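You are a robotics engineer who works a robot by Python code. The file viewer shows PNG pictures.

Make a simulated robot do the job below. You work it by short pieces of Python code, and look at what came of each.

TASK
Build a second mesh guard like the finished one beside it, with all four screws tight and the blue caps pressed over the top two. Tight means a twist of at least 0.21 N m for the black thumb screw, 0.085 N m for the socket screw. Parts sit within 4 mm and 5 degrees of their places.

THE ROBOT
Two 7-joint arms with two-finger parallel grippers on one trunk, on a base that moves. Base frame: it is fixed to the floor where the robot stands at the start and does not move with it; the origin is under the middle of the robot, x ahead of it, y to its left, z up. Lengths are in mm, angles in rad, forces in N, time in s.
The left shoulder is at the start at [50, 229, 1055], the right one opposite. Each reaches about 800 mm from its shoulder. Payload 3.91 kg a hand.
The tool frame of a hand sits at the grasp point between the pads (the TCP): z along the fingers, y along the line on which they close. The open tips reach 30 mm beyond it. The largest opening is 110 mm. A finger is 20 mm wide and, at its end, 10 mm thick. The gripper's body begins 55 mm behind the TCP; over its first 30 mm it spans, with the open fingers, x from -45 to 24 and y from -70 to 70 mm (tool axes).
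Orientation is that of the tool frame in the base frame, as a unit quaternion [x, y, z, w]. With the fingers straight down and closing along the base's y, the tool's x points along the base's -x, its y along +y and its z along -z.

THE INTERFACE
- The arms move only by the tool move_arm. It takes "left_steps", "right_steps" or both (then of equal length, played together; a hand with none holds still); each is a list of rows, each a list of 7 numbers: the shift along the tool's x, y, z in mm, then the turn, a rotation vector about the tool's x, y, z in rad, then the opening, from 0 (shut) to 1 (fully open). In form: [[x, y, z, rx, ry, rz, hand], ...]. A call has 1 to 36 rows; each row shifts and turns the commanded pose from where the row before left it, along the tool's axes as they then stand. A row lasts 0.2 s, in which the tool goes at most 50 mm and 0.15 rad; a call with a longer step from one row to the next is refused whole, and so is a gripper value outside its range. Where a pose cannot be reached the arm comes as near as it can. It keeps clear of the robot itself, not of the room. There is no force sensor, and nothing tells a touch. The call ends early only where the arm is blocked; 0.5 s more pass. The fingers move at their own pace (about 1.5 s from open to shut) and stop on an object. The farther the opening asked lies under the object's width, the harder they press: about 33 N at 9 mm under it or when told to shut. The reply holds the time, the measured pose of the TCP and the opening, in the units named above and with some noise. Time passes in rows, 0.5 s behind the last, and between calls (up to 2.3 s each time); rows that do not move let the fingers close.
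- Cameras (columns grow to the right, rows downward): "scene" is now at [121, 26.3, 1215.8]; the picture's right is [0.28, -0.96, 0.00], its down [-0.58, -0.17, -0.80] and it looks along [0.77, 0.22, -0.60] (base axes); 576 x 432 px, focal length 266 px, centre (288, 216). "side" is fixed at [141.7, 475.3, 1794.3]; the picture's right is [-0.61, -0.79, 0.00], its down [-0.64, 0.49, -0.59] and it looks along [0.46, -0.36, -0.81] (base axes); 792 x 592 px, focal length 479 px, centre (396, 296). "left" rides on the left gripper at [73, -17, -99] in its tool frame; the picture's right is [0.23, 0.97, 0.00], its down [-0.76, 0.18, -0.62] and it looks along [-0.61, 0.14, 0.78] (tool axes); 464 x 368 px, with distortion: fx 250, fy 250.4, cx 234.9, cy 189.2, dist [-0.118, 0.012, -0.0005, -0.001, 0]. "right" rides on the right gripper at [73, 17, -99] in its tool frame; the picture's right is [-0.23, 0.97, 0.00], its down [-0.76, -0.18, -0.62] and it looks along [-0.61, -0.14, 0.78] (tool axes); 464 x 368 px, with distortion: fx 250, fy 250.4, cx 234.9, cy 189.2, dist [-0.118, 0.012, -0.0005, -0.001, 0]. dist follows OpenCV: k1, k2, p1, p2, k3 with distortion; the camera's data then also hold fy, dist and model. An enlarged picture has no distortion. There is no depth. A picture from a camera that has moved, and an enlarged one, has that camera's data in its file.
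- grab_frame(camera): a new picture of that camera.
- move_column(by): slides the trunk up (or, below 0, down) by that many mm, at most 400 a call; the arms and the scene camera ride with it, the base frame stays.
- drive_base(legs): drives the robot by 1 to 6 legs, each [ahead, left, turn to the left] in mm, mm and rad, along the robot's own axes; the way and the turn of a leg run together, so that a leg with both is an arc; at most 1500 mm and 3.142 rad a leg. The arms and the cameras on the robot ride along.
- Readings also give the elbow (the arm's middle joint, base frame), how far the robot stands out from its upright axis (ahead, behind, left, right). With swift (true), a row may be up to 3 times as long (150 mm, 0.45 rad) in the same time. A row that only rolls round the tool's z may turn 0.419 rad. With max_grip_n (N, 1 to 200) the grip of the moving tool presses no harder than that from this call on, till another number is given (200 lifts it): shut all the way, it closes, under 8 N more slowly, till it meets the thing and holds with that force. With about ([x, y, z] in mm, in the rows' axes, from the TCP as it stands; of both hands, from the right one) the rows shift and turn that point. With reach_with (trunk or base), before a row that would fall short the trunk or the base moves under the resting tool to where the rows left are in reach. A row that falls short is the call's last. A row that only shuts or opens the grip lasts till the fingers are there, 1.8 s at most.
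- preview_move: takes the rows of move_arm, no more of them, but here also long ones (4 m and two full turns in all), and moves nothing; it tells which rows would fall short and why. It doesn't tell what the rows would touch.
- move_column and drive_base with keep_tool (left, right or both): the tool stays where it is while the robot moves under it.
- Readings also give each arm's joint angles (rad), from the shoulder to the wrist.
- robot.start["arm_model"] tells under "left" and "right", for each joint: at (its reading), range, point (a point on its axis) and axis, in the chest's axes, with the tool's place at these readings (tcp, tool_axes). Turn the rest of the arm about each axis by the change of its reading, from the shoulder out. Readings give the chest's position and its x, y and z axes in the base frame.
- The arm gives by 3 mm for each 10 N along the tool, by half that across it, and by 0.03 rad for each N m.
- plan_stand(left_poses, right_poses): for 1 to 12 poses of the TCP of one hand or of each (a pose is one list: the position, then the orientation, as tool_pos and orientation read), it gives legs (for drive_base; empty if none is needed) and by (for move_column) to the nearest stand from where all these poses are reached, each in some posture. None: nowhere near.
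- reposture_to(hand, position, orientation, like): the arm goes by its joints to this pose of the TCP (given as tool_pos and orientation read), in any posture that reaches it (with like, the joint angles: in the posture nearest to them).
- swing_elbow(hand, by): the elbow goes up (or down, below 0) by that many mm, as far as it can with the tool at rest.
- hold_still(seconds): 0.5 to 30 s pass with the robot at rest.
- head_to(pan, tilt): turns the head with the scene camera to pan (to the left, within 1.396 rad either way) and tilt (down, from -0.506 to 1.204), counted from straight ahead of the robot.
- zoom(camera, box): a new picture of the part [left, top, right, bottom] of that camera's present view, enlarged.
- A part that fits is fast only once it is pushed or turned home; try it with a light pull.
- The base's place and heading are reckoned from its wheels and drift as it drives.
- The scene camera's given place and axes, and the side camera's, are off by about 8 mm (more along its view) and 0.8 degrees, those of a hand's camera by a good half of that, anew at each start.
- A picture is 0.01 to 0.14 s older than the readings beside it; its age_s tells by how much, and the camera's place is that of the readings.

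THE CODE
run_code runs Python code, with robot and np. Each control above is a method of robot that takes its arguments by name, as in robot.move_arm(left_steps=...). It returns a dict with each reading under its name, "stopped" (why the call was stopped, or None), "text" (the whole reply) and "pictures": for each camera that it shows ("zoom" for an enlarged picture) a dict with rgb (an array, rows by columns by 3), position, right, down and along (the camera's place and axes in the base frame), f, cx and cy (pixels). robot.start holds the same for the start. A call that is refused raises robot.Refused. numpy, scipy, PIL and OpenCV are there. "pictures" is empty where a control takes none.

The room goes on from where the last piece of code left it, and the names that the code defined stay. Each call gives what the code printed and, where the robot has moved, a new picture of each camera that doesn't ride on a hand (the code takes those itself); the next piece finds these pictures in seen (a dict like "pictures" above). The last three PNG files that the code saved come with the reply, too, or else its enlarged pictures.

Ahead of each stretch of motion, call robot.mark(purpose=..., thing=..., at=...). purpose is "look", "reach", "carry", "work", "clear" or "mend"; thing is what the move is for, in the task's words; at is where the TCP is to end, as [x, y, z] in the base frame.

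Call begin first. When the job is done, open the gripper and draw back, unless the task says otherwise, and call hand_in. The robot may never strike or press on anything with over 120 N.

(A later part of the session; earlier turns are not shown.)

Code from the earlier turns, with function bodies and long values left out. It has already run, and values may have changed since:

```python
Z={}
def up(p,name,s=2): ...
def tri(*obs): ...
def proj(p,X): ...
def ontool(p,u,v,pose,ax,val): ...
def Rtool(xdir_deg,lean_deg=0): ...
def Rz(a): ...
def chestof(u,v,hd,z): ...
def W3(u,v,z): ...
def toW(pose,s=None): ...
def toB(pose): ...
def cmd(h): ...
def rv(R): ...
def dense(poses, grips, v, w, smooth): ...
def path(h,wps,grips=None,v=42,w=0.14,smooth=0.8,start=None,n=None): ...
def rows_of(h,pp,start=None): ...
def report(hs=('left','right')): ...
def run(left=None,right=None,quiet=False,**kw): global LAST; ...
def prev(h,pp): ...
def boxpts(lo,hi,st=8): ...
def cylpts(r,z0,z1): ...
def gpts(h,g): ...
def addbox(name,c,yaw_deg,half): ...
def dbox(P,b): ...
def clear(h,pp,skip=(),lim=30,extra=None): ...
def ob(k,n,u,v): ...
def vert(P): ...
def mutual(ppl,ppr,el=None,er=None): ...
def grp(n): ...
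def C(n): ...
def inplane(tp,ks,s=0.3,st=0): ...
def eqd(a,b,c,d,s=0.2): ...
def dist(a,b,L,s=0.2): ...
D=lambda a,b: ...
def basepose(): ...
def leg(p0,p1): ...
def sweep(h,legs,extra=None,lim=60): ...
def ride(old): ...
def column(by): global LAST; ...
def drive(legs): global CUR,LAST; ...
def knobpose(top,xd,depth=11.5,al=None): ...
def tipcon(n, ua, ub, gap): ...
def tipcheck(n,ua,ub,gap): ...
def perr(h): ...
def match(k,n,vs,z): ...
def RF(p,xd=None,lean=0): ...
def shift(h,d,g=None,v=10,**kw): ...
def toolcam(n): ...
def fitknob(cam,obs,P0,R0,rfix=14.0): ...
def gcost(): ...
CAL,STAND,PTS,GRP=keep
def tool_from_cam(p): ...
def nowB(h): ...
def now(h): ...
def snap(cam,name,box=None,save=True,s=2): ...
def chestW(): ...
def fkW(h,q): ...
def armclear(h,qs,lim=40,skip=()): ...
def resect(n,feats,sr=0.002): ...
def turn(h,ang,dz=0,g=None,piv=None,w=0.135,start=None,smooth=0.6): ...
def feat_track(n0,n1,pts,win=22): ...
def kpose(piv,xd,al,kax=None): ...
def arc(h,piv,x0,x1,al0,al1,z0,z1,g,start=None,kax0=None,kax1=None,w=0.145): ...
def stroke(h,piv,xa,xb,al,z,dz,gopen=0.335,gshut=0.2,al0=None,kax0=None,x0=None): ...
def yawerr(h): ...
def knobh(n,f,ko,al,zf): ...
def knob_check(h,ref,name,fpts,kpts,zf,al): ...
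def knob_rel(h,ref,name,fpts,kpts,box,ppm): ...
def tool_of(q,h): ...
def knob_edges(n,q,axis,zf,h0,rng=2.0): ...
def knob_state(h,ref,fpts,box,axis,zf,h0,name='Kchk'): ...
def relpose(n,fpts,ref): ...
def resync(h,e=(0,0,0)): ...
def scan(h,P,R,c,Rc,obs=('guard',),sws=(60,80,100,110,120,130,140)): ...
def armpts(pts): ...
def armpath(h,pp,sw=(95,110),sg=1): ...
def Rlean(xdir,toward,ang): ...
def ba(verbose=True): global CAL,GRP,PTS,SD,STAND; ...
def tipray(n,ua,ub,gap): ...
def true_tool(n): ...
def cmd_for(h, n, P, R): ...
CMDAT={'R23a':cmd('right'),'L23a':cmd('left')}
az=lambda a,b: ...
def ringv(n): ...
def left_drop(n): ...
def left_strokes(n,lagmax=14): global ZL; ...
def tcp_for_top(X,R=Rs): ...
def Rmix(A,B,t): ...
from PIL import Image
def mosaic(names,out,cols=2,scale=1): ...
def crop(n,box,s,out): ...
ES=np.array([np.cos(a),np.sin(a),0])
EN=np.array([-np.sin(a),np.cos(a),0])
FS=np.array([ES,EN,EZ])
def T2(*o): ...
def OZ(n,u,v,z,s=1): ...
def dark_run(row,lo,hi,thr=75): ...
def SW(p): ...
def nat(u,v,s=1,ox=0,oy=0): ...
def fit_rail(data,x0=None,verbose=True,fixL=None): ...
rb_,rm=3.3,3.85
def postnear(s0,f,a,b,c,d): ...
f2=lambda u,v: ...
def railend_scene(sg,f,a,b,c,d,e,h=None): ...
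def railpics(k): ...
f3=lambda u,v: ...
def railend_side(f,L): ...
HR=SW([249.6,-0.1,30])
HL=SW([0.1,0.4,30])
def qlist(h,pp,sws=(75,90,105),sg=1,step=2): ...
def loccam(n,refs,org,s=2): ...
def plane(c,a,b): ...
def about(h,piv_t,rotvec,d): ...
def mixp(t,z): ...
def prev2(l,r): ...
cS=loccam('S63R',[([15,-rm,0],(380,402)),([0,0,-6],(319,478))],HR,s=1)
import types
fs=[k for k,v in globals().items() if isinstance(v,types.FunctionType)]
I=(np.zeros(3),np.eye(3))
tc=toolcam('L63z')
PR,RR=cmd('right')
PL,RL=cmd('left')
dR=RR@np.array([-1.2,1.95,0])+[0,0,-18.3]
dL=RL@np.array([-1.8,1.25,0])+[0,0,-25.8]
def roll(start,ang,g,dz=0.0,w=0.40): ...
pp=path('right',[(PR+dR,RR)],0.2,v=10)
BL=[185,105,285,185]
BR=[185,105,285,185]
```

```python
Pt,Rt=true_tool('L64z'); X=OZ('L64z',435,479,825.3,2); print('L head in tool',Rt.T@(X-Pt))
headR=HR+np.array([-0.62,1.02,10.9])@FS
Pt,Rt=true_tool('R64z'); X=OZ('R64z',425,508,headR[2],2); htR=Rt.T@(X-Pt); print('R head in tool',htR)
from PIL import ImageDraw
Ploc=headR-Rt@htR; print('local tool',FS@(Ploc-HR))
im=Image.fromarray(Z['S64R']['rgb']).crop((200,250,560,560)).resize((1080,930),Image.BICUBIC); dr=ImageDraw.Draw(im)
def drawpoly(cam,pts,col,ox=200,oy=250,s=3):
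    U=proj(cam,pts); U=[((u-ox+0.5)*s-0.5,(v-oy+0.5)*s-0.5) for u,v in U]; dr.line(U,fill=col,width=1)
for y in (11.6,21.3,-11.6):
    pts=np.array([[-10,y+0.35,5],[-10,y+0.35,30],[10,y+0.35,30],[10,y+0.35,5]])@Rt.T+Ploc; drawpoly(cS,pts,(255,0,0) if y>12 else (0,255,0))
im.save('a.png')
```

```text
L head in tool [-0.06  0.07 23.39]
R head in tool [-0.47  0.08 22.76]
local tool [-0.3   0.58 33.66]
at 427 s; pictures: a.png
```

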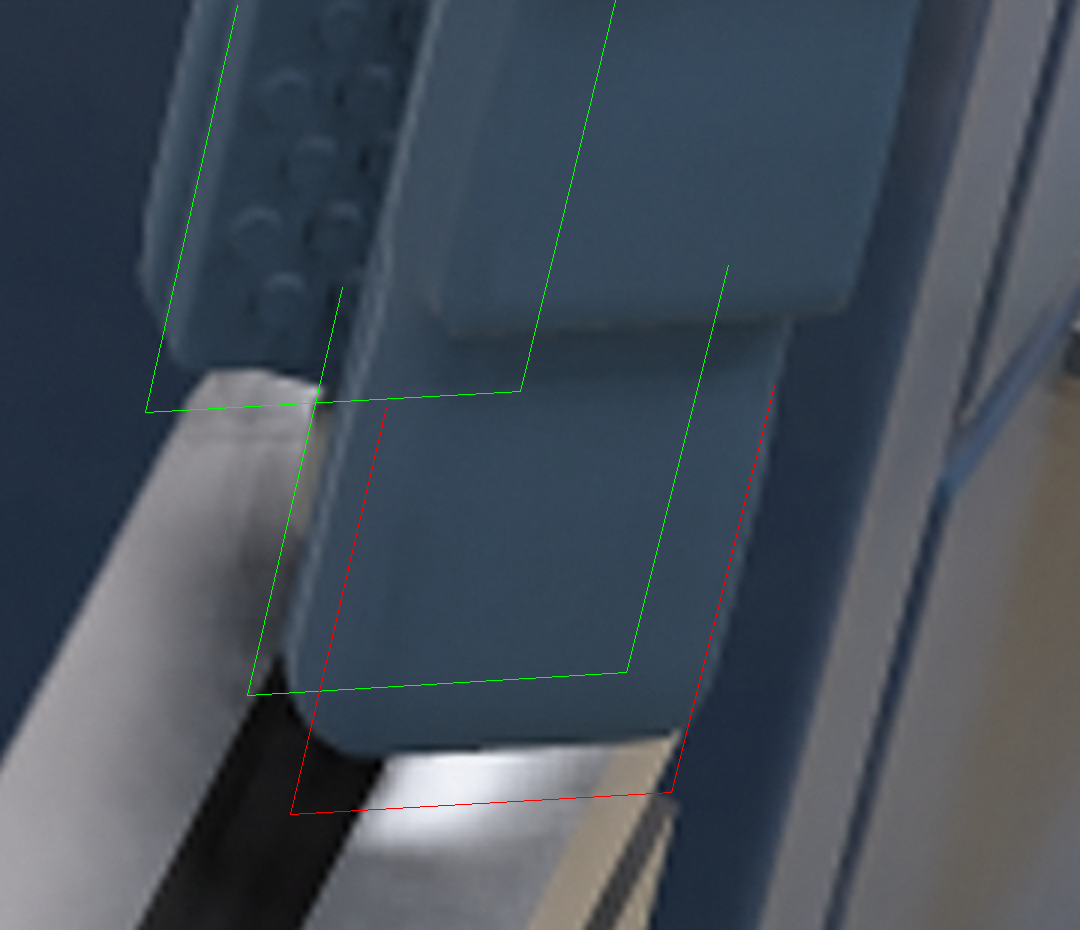

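```python
PR,RR=cmd('right'); PL,RL=cmd('left')
PL2=PL+RL[:,1]*0.35+[0,0,-3.0]; PR2=PR-ES*0.3+EN*0.25+[0,0,-2.0]
run(left=[(PL2,RL,0.19),(PL2,RL,0.0)],right=[(PR2,RR,0.19),(PR2,RR,0.0)],max_grip_n=200)
snap('left','L65z',BL); CMDAT['L65z']=cmd('left')
snap('right','R65z',BR); CMDAT['R65z']=cmd('right')
snap('side','S65R',[492,122,536,155])
```

```text
left P [501.83 393.99 845.37] err [ 1.55 -0.55  1.87] rot err mrad [3.36 0.58 0.38] gap 8.7 q [ 1.38  1.27 -1.93  1.02 -1.32  1.08  2.66] elb [312.5, 207.7, 1169.7]
right P [ 755.99 -363.23 1072.08] err [-2.12 -1.06  2.18] rot err mrad [ 3.42 -0.05 -3.12] gap 8.8 q [ 1.54  0.9  -1.3   2.19 -1.45  1.78 -2.45] elb [789.2, -653.2, 1196.7]
at 428 s; pictures: scene, side, L65z.png, R65z.png, S65R.png
```

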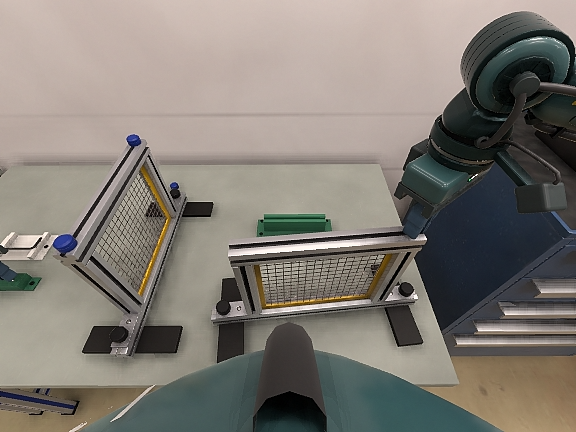

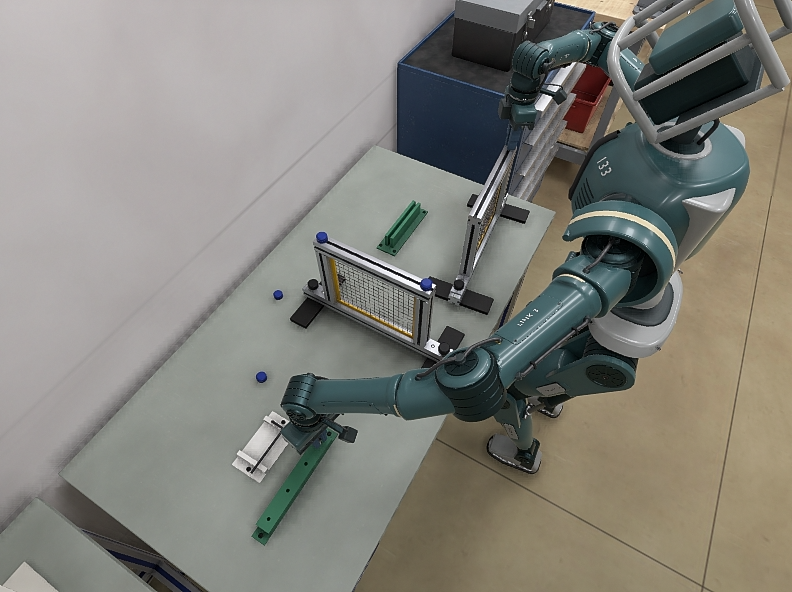

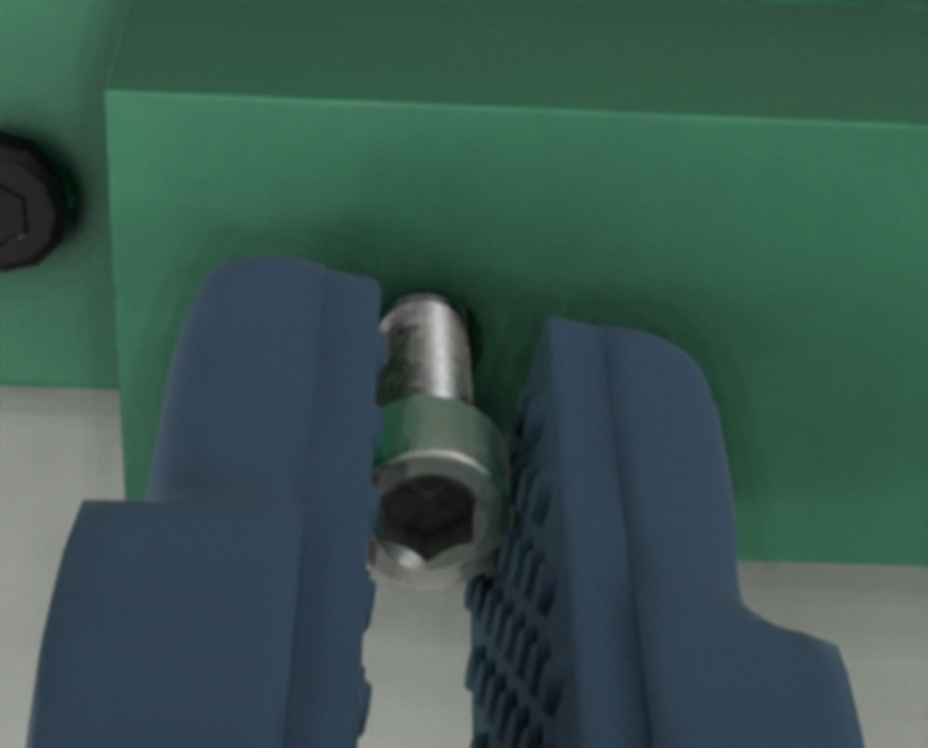

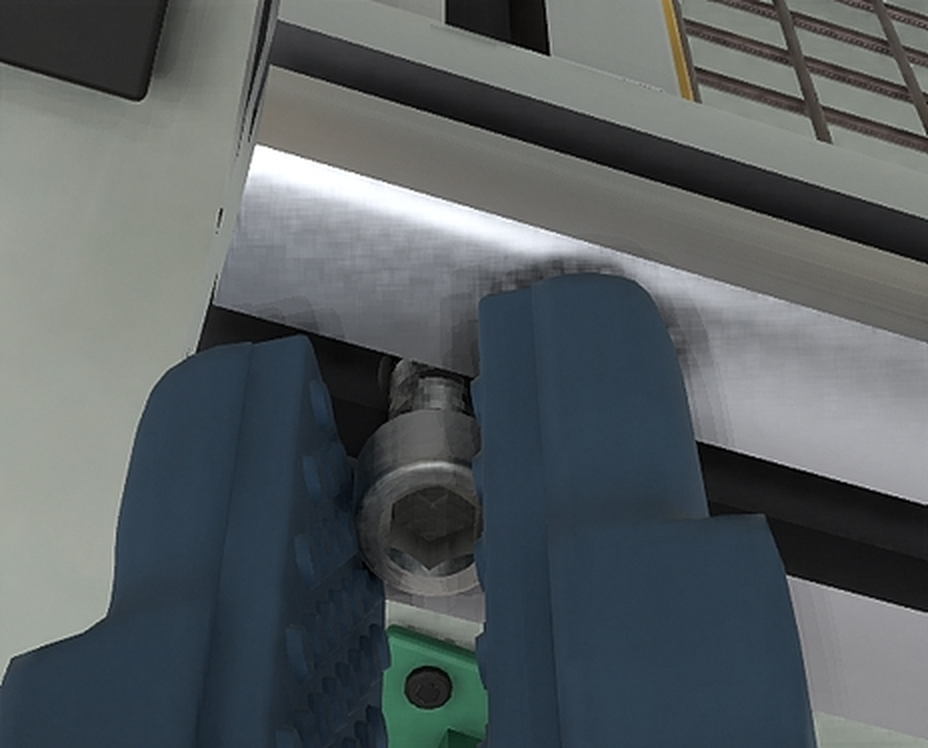

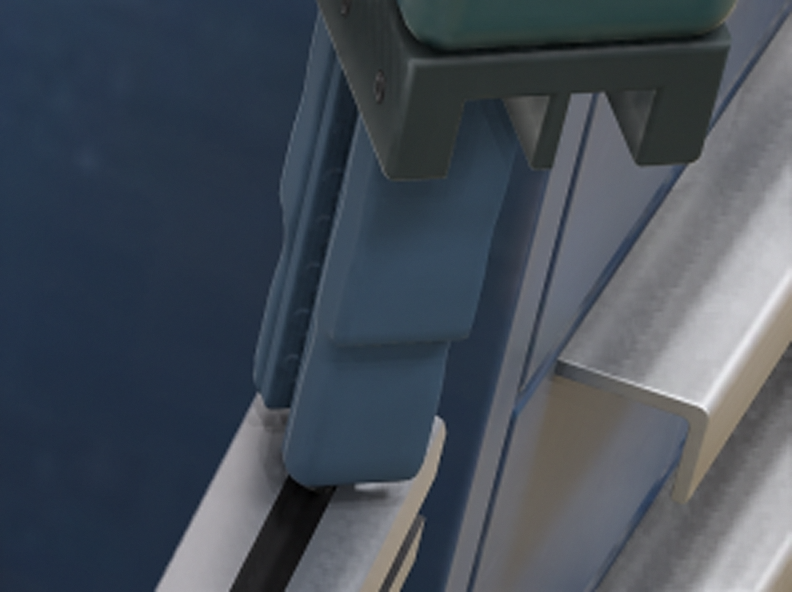

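```python
PR,RR=cmd('right')
robot.mark(purpose='work',thing='socket screw (right), run it in',at=[float(x) for x in now('right')[0]-[0,0,1]])
P1=PR+[0,0,-1.6]
run(right=[(P1,RR,0.0)]+roll((P1,RR),5.3,0.0))
print(yawerr('right'))
snap('right','R66z',BR); CMDAT['R66z']=cmd('right')
snap('side','S66R',[492,122,536,155])
snap('scene','C66R',[372,208,444,262],save=False); up(Z['C66R'],'a.png',2)
```

```text
right P [ 759.37 -362.11 1067.9 ] err [ 1.26  0.06 -0.4 ] rot err mrad [ 0.33 -1.53 -6.31] gap 8.7 q [ 1.74  0.91 -1.52  2.19 -1.38  1.66  2.83] elb [781.4, -659.8, 1227.4]
(np.float64(-6.310454635221797), np.float64(-6.432850425050161))
at 431 s; pictures: scene, side, R66z.png, S66R.png, a.png
```

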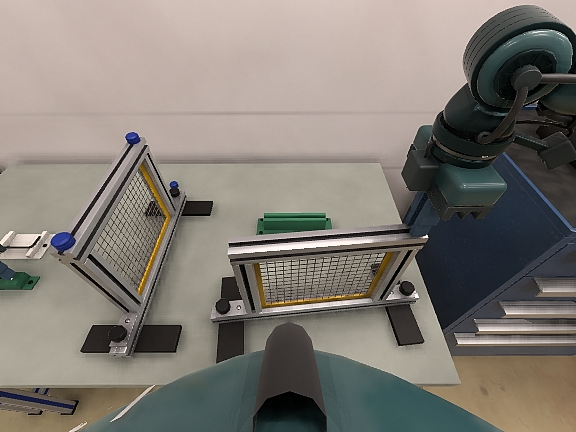

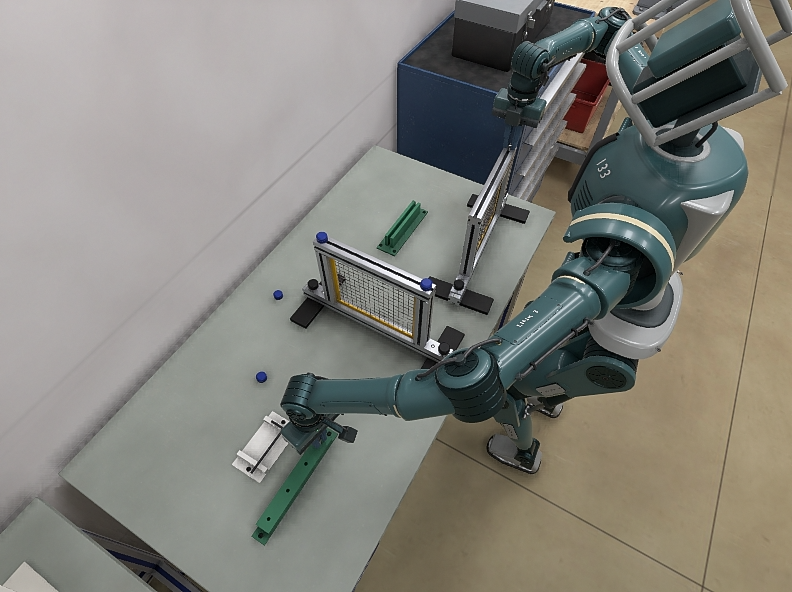

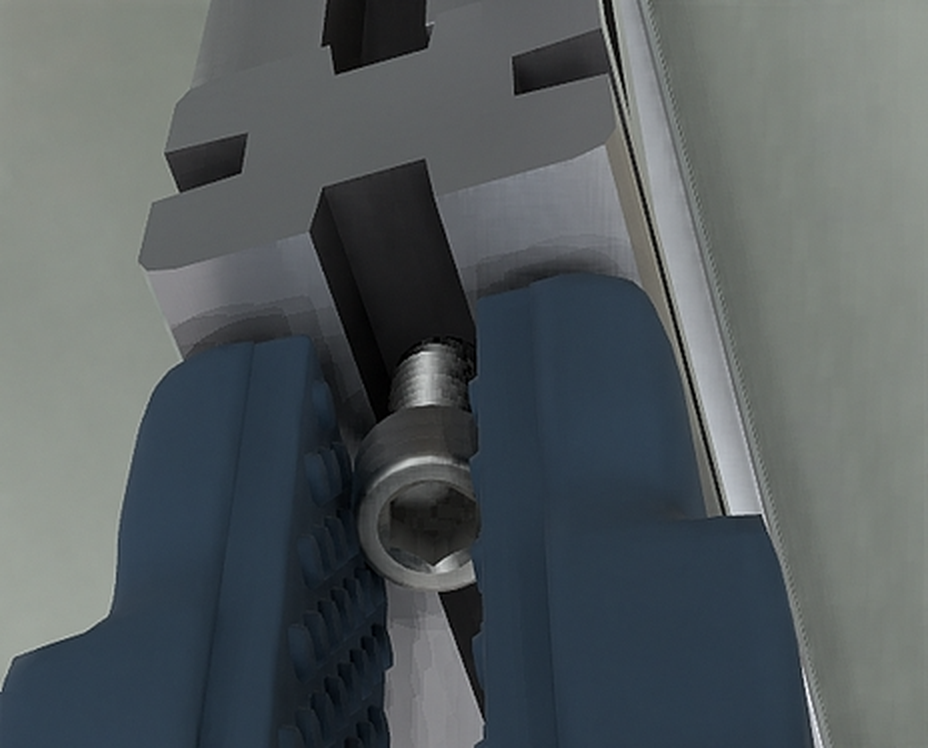

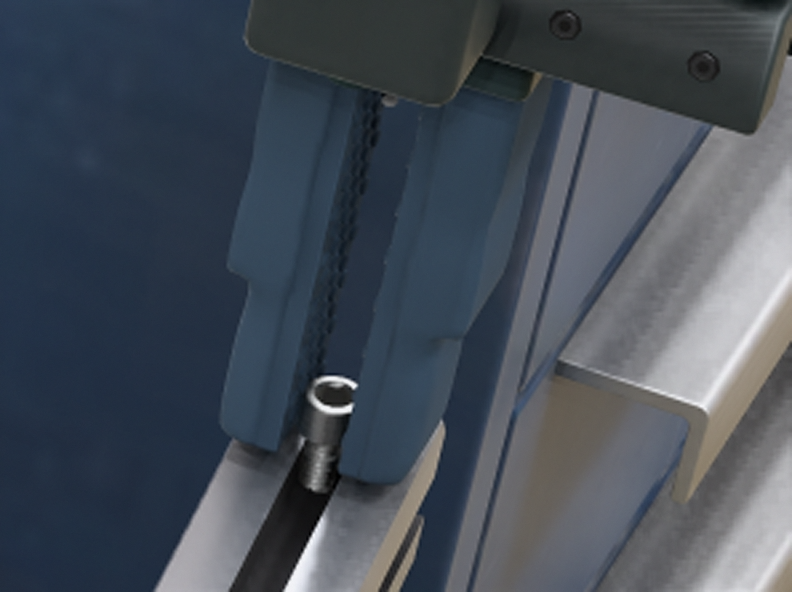

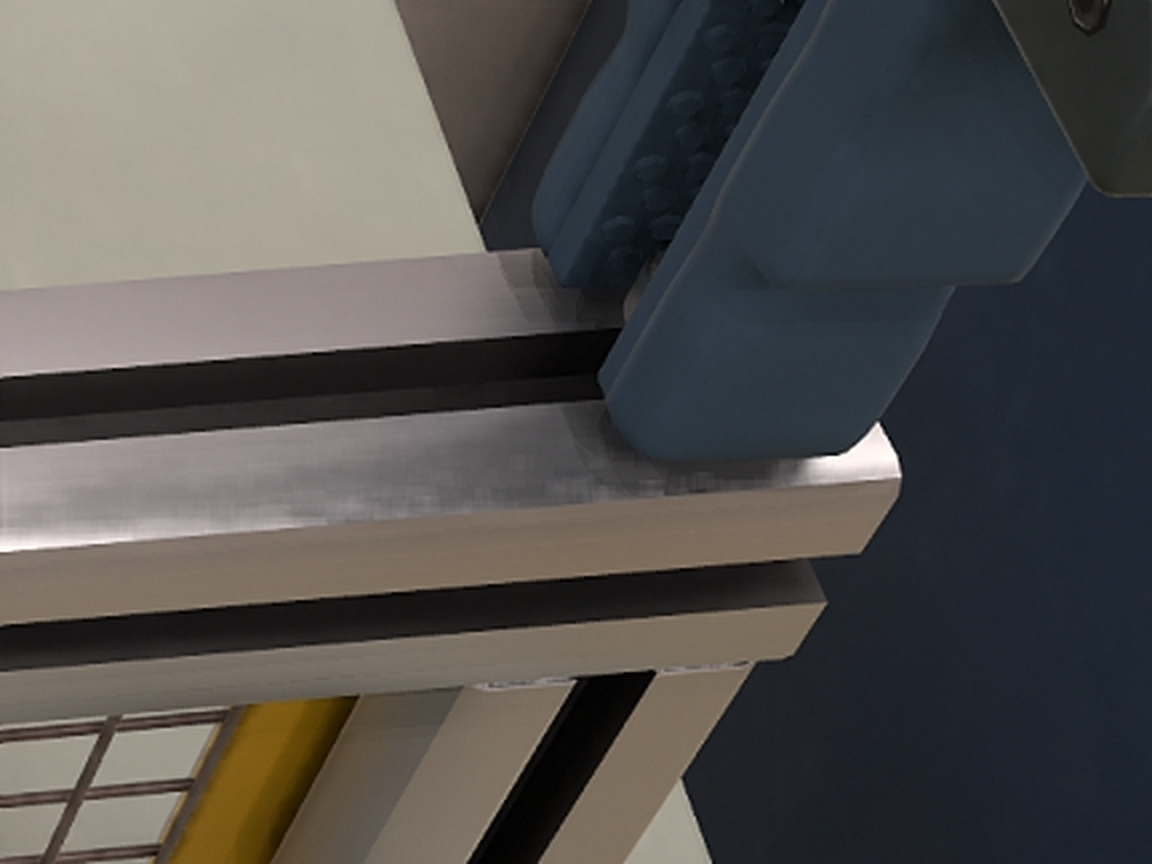

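```python
PR,RR=cmd('right')
P1=PR+[0,0,0.8]
run(right=[(P1,RR,0.0),(P1,RR,0.18)])
snap('right','R67z',BR); CMDAT['R67z']=cmd('right')
snap('side','S67R',[492,122,536,155])
Pc,Rc=cmd('left'); ht=np.array([-0.3,-0.3,20.3]); ax_t=np.array([0,0,1.]); held=np.array([ht+ax_t*t for t in np.arange(0,44,4)])
RH=Rtool(98,0)
hovt=HL+[0,0,12+39]-RH@ht; e=np.array([2.0,-0.5,0]); hovc=hovt-e
W1=Pc+[0,0,80]
def mixp(t,z):
    X=W1+(hovc-W1)*t; X[2]=z; return X
wps=[(W1,Rc),(mixp(0.15,1050),Rtool(172,0)),(mixp(0.45,1152),Rtool(138,0)),(mixp(0.68,1152),Rtool(116,0)),(mixp(0.94,hovc[2]+22),Rtool(100,0)),(hovc,RH)]
ppL=path('left',wps,0.0,v=40)
for P,R,g in ppL[:4]: print(np.round(P-Pc,1))
qlist('left',ppL,(90,105),step=3)
print(len(ppL),hovc); clear('left',ppL,skip=('sholder','table'),lim=45,extra=held); armpath('left',ppL,sw=(85,100,115))
ppR=roll((P1,RR),-5.7,0.18); ppR+=[ppR[-1]]*(len(ppL)-len(ppR))
mutual(ppL,ppR); prev2(ppL,ppR)
```

```text
right P [ 757.08 -364.24 1068.7 ] err [-1.03 -2.07 -0.4 ] rot err mrad [ 0.56 -3.11  5.01] gap 19.5 q [ 1.74  0.92 -1.52  2.19 -1.38  1.66  2.82] elb [781.4, -659.8, 1227.4]
[-0.   0.   1.9]
[-0.  0. 15.]
[ 0.2 -0.8 44.5]
[ 1.8 -7.  80.2]
0 [500. 395. 845.] 90 [ 0.7  1.2 -0.9  1.  -1.7  1.3  2.7] | 105 [ 1.1  1.3 -1.5  1.  -1.5  1.2  2.7]
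3 [502. 388. 924.] 90 [ 0.9  1.4 -1.   1.2 -1.7  1.4  2.7] | 105 [ 1.6  1.4 -1.9  1.2 -1.4  1.3  2.7]
6 [ 517.  332. 1021.] 90 [ 1.9  1.5 -1.8  1.5 -1.5  1.6  2.7] | 105 [-0.5  1.8  0.3  1.5 -1.4  1.4  2.7]
9 [ 539.  247. 1092.] 90 [ 2.6  1.4 -2.4  1.8 -1.4  1.7  2.7] | 90 [-0.5  1.7  0.7  1.8 -1.4  1.7  2.7] | 105 [-0.2  1.9  0.2  1.8 -1.2  1.5  2.6]
12 [ 564.  151. 1146.] 90 [ 2.5  1.3 -2.1  1.9 -1.2  1.8  2.6] | 90 [-0.7  1.9  1.   1.9 -1.2  1.8  2.6] | 105 [-0.3  2.   0.5  1.9 -1.1  1.6  2.5]
15 [ 592.   41. 1151.] 90 [ 2.1  1.1 -1.7  2.1 -1.2  1.8  2.7] | 90 [-1.1  2.   1.5  2.1 -1.2  1.8  2.7] | 105 [ 2.5  1.  -2.2  2.1 -1.1  1.6  2.6] | 105 [-0.6  2.1  1.   2.1 -1.1  1.6  2.6]
18 [ 621.  -69. 1138.] 90 [ 1.9  0.8 -1.4  2.1 -1.2  1.8  2.9] | 105 [ 2.2  0.8 -1.8  2.1 -1.1  1.5  2.8] | 105 [-1.   2.4  1.4  2.1 -1.1  1.5  2.8]
21 [ 639. -140. 1112.] 90 [ 1.8  0.5 -1.4  2.1 -1.3  1.7  2.9] | 105 [ 2.   0.5 -1.7  2.1 -1.2  1.5  2.9]
22 [ 640. -142. 1110.] 90 [ 1.8  0.5 -1.4  2.1 -1.3  1.7  2.9] | 105 [ 2.   0.5 -1.7  2.1 -1.2  1.5  2.9]
23 [ 639.76 -141.86 1110.5 ]
clear {('held', 'guard'): (37.9, 14), ('held', 'toprail'): (11.0, 22), ('fing', 'toprail'): (41.3, 22), ('held', 'panel'): (37.8, 22), ('held', 'postL'): (41.0, 22)}
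arm clear {}
hands apart 146.5 22
every row is in reach
at 432 s; pictures: scene, side, R67z.png, S67R.png
```

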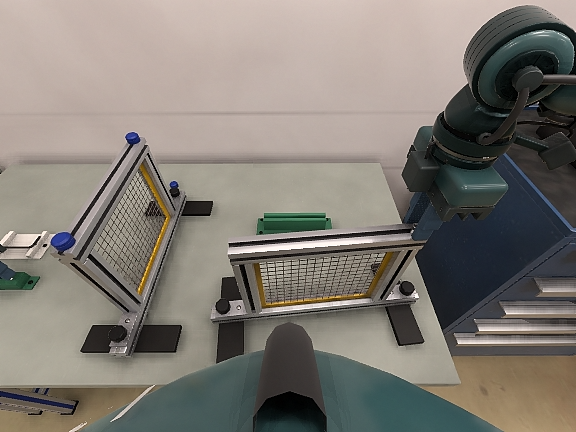

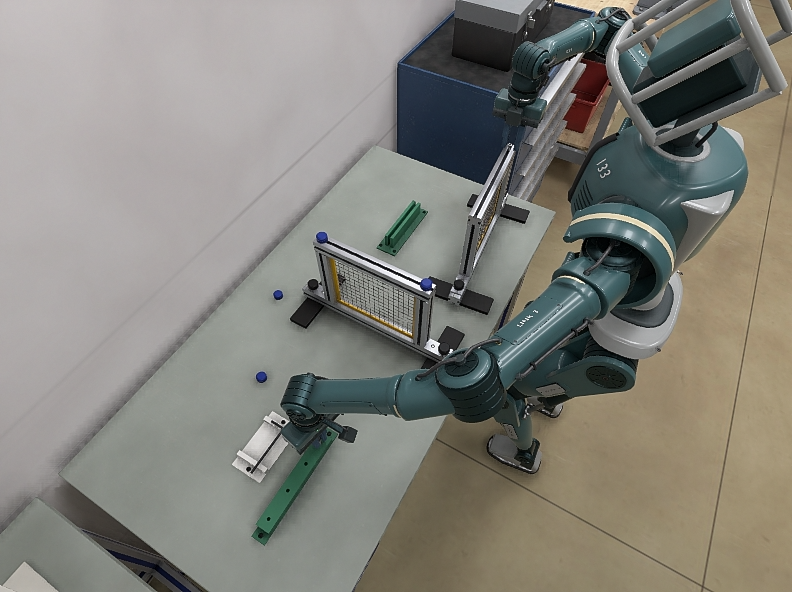

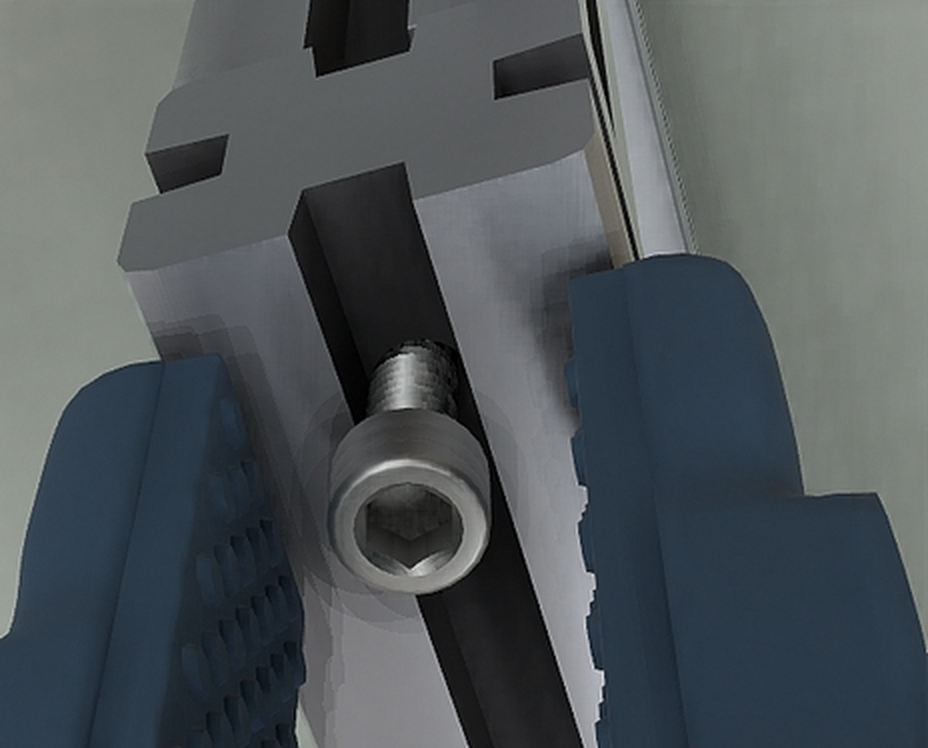

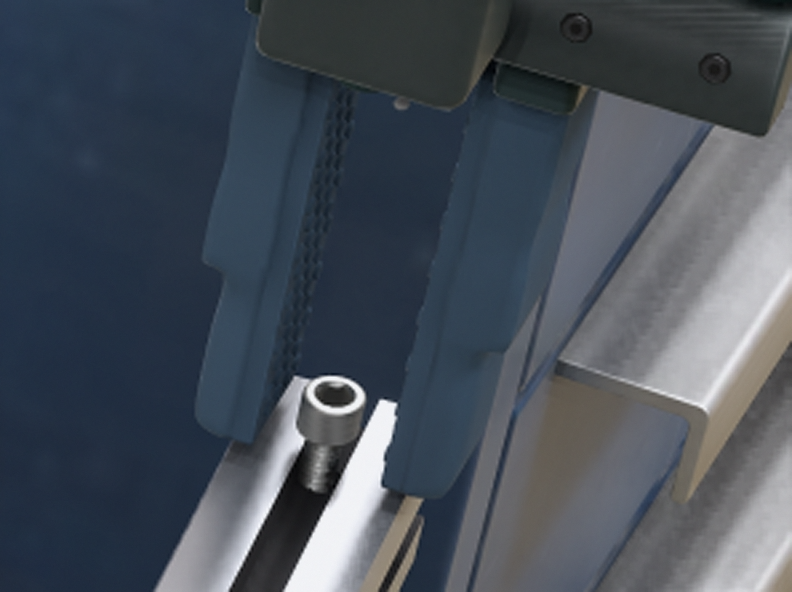

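```python
robot.mark(purpose='carry',thing='socket screw (second) to the left hole of the top rail',at=[float(x) for x in hovt-[0,0,41]])
run(left=ppL,right=ppR)
snap('right','R68z',BR,save=False); CMDAT['R68z']=cmd('right')
snap('left','L68y',[205,95,265,143]); CMDAT['L68y']=cmd('left')
snap('scene','C68y',[212,216,260,252],save=False); up(Z['C68y'],'a.png',2)
snap('side','S68L',[455,183,508,223])
```

```text
left P [ 640.8  -142.31 1108.15] err [ 1.05 -0.45 -2.35] rot err mrad [ 7.46  1.22 -2.46] gap 8.6 q [ 1.94  0.52 -1.58  2.09 -1.22  1.57  2.88] elb [509.5, 126.2, 1293.5]
right P [ 757.19 -362.08 1069.59] err [-0.92  0.09  0.49] rot err mrad [ 4.35  0.59 -2.36] gap 19.5 q [ 1.52  0.89 -1.28  2.19 -1.45  1.79 -2.85] elb [783.4, -653.6, 1192.5]
at 437 s; pictures: scene, side, L68y.png, a.png, S68L.png
```

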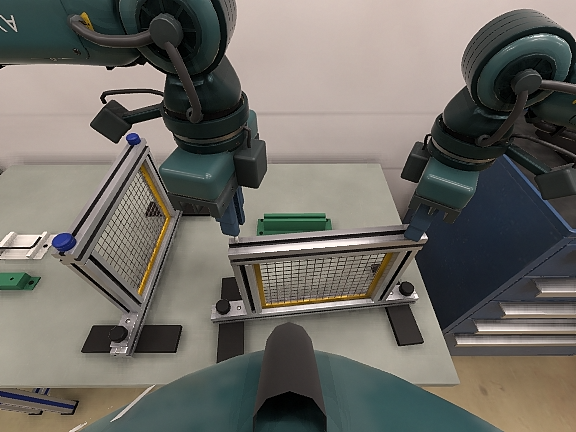

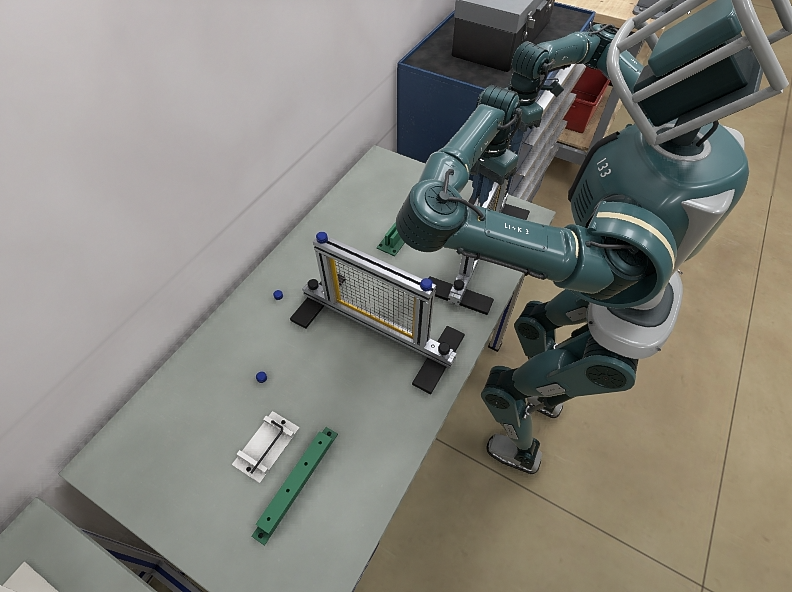

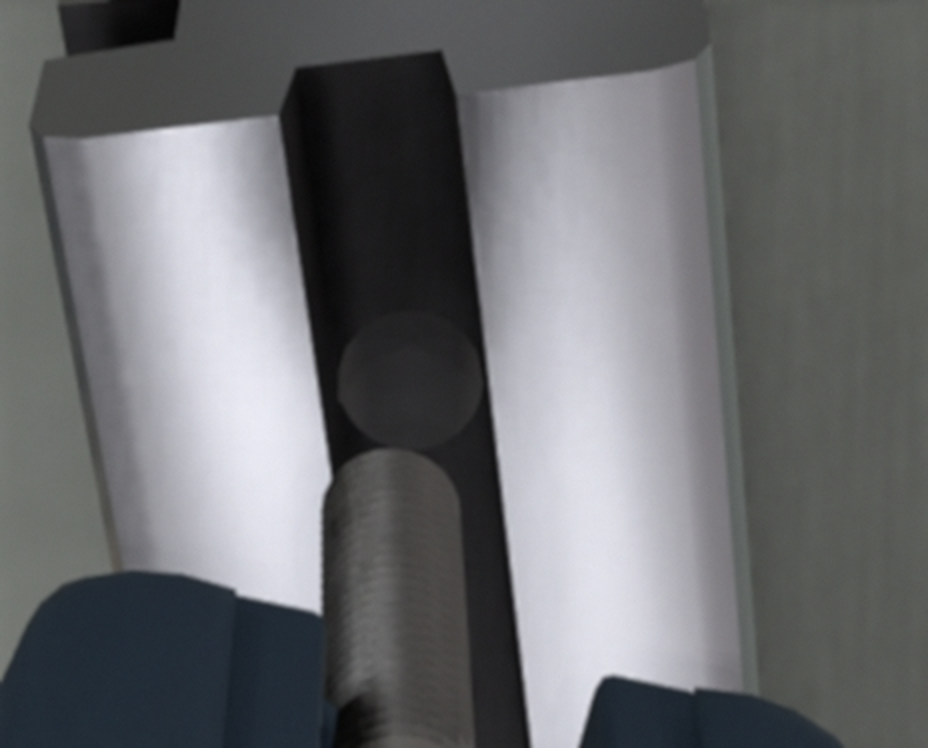

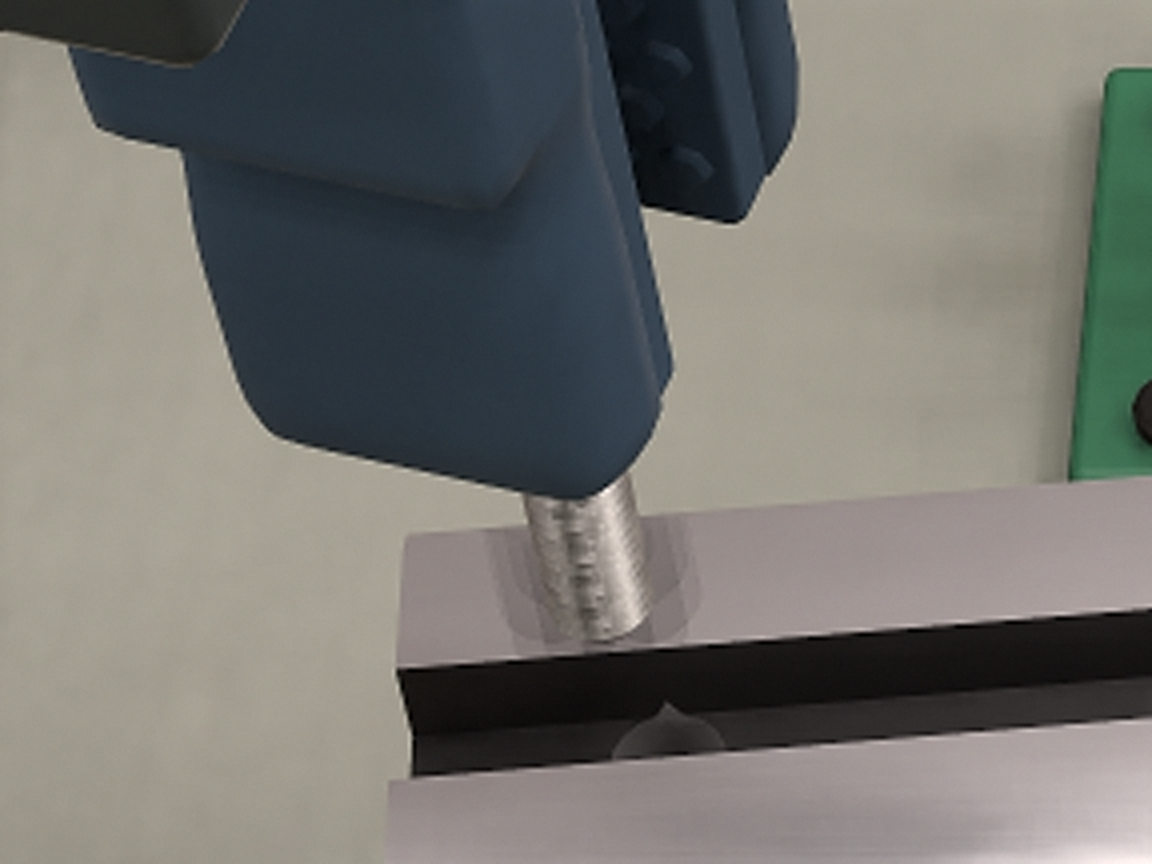

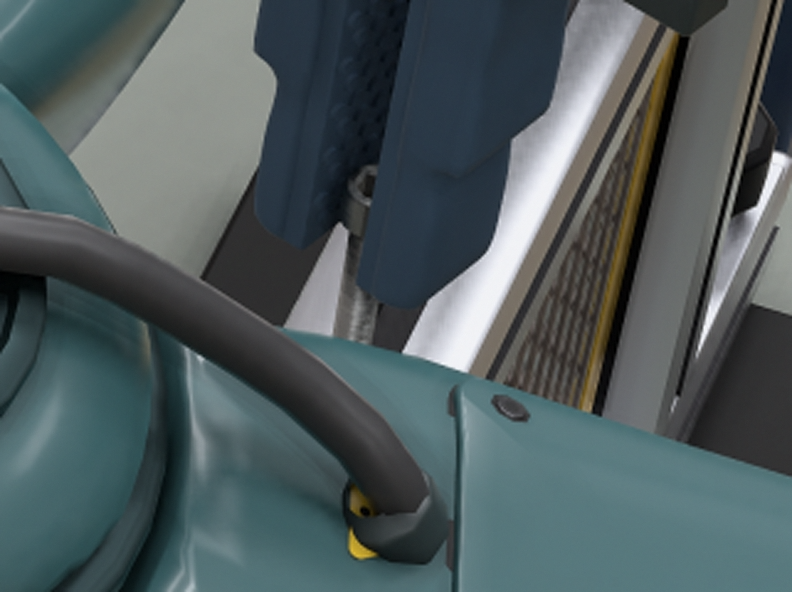

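```python
cs=loccam('C68y',[([-15,rm,0],(397,669)),([-15,-rm,0],(388,781)),([-15,rb_,-6],(413,736)),([0,3.4,-5],(666,702))],HL)
cl=loccam('L68y',[([0,0,-6],(410,379)),([-15,rm,0],(457,95)),([-15,-rm,0],(279,115)),([-15,-rb_,-6],(296,69)),([-15,rb_,-6],(442,51))],HL)
tip,r=tri((cs,*nat(600,597,2)),(cl,*nat(392,511,2))); print('tip ring',FS@(tip-HL),r)
snap('left','L68z',BL)
Pt,Rt=true_tool('L68y'); X,r=tri((C('C68y'),*nat(600,597,2)),(C('L68y'),*nat(392,511,2))); print('tip in tool',Rt.T@(X-Pt),r)
tc=toolcam('L68y'); print('tip on z=59.3',ontool(tc,*nat(392,511,2),I,2,59.3))
snap('scene','C68L',[205,222,277,276],save=False); up(Z['C68L'],'a.png',2)
up(Z['R68z'],'b.png',2)
```

```text
C68y shift mm [-0.36  0.15] res mm 0.12
L68y shift mm [0.08 0.82] res mm 0.16
tip ring [-1.52 -0.6  11.27] [0.1 0.1]
tip in tool [ 0.33 -0.98 56.72] [0.39 0.39]
tip on z=59.3 [-0.6  -1.06 59.3 ]
at 437 s; pictures: L68z.png, a.png, b.png
```

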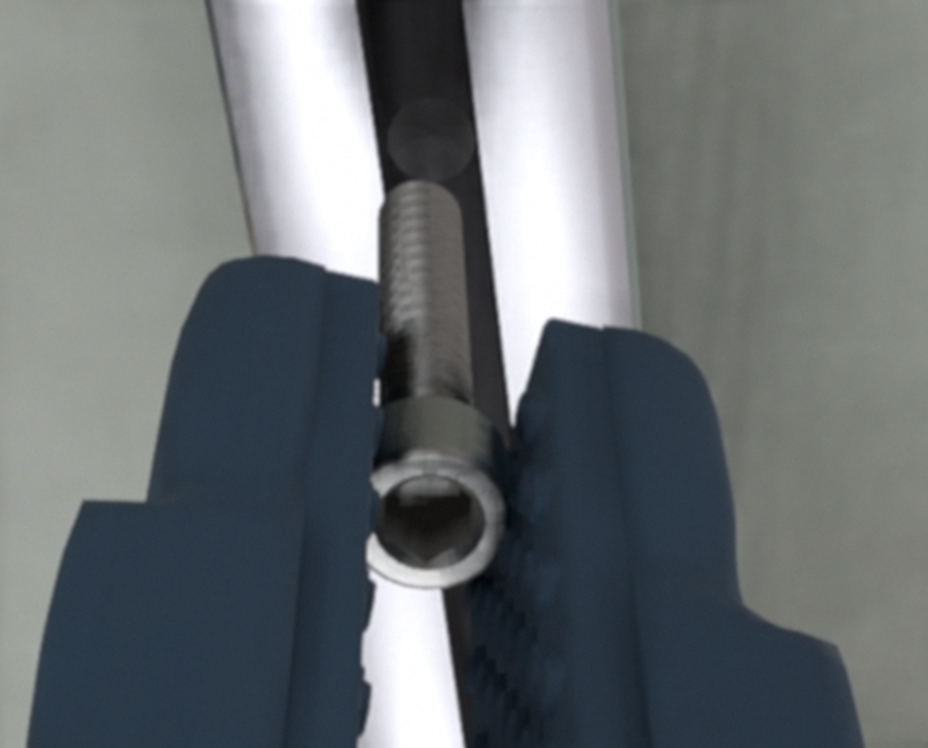

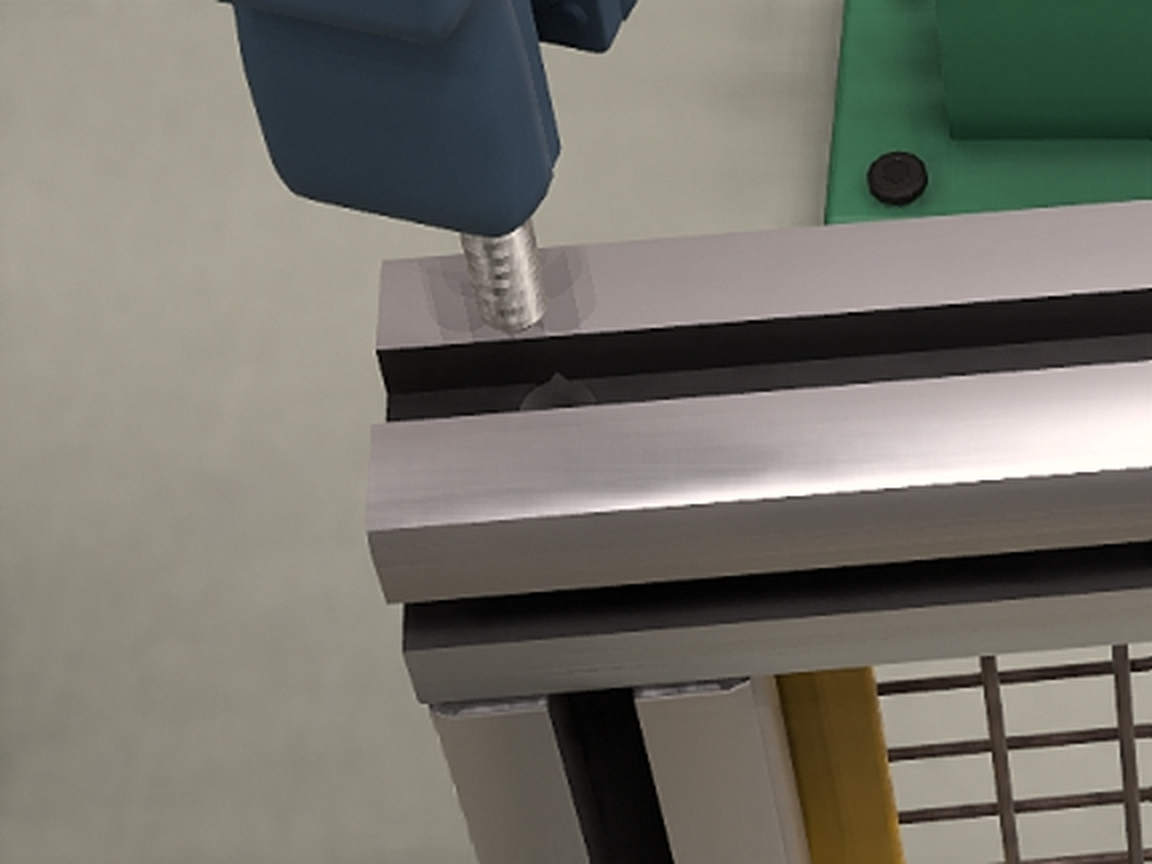

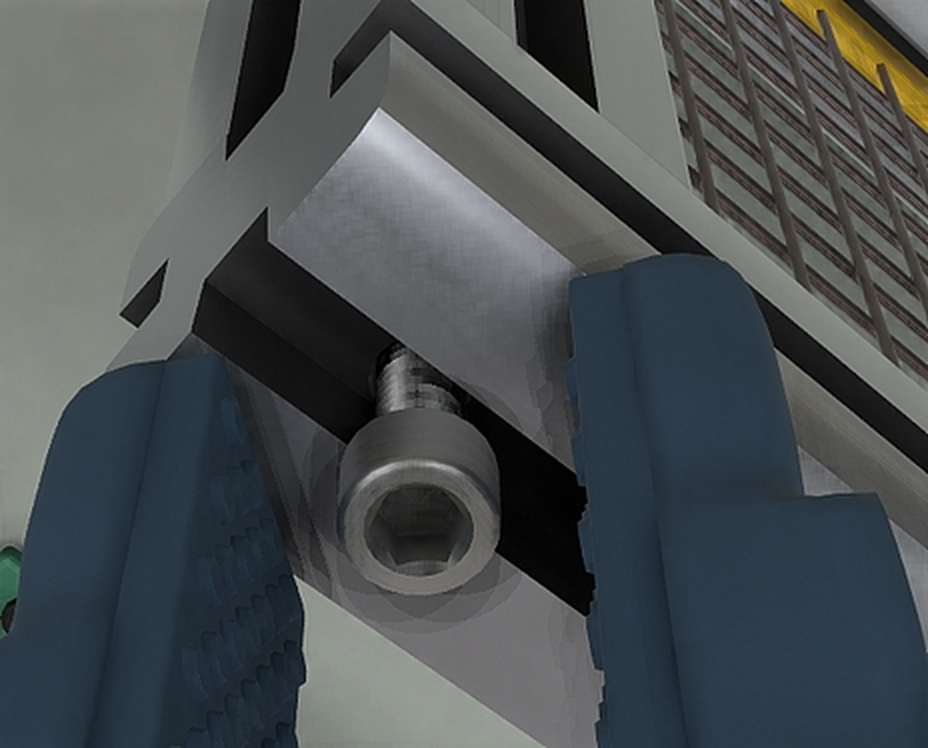

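```python
P,R=cmd('left'); d=ES*1.5+EN*0.55
run(left=path('left',[(P+d+[0,0,-6],R),(P+d+[0,0,-13.5],R)],0.0,v=6,smooth=0.5))
snap('left','L69y',[205,95,265,143]); CMDAT['L69y']=cmd('left')
snap('scene','C69y',[212,216,260,252],save=False); up(Z['C69y'],'a.png',2)
```

```text
left P [ 643.06 -142.86 1095.24] err [ 2.12  0.07 -1.76] rot err mrad [ 7.87  0.38 -1.27] gap 8.6 q [ 1.91  0.52 -1.61  2.1  -1.25  1.54  2.89] elb [514.5, 127.5, 1288.2]
at 439 s; pictures: scene, side, L69y.png, a.png
```

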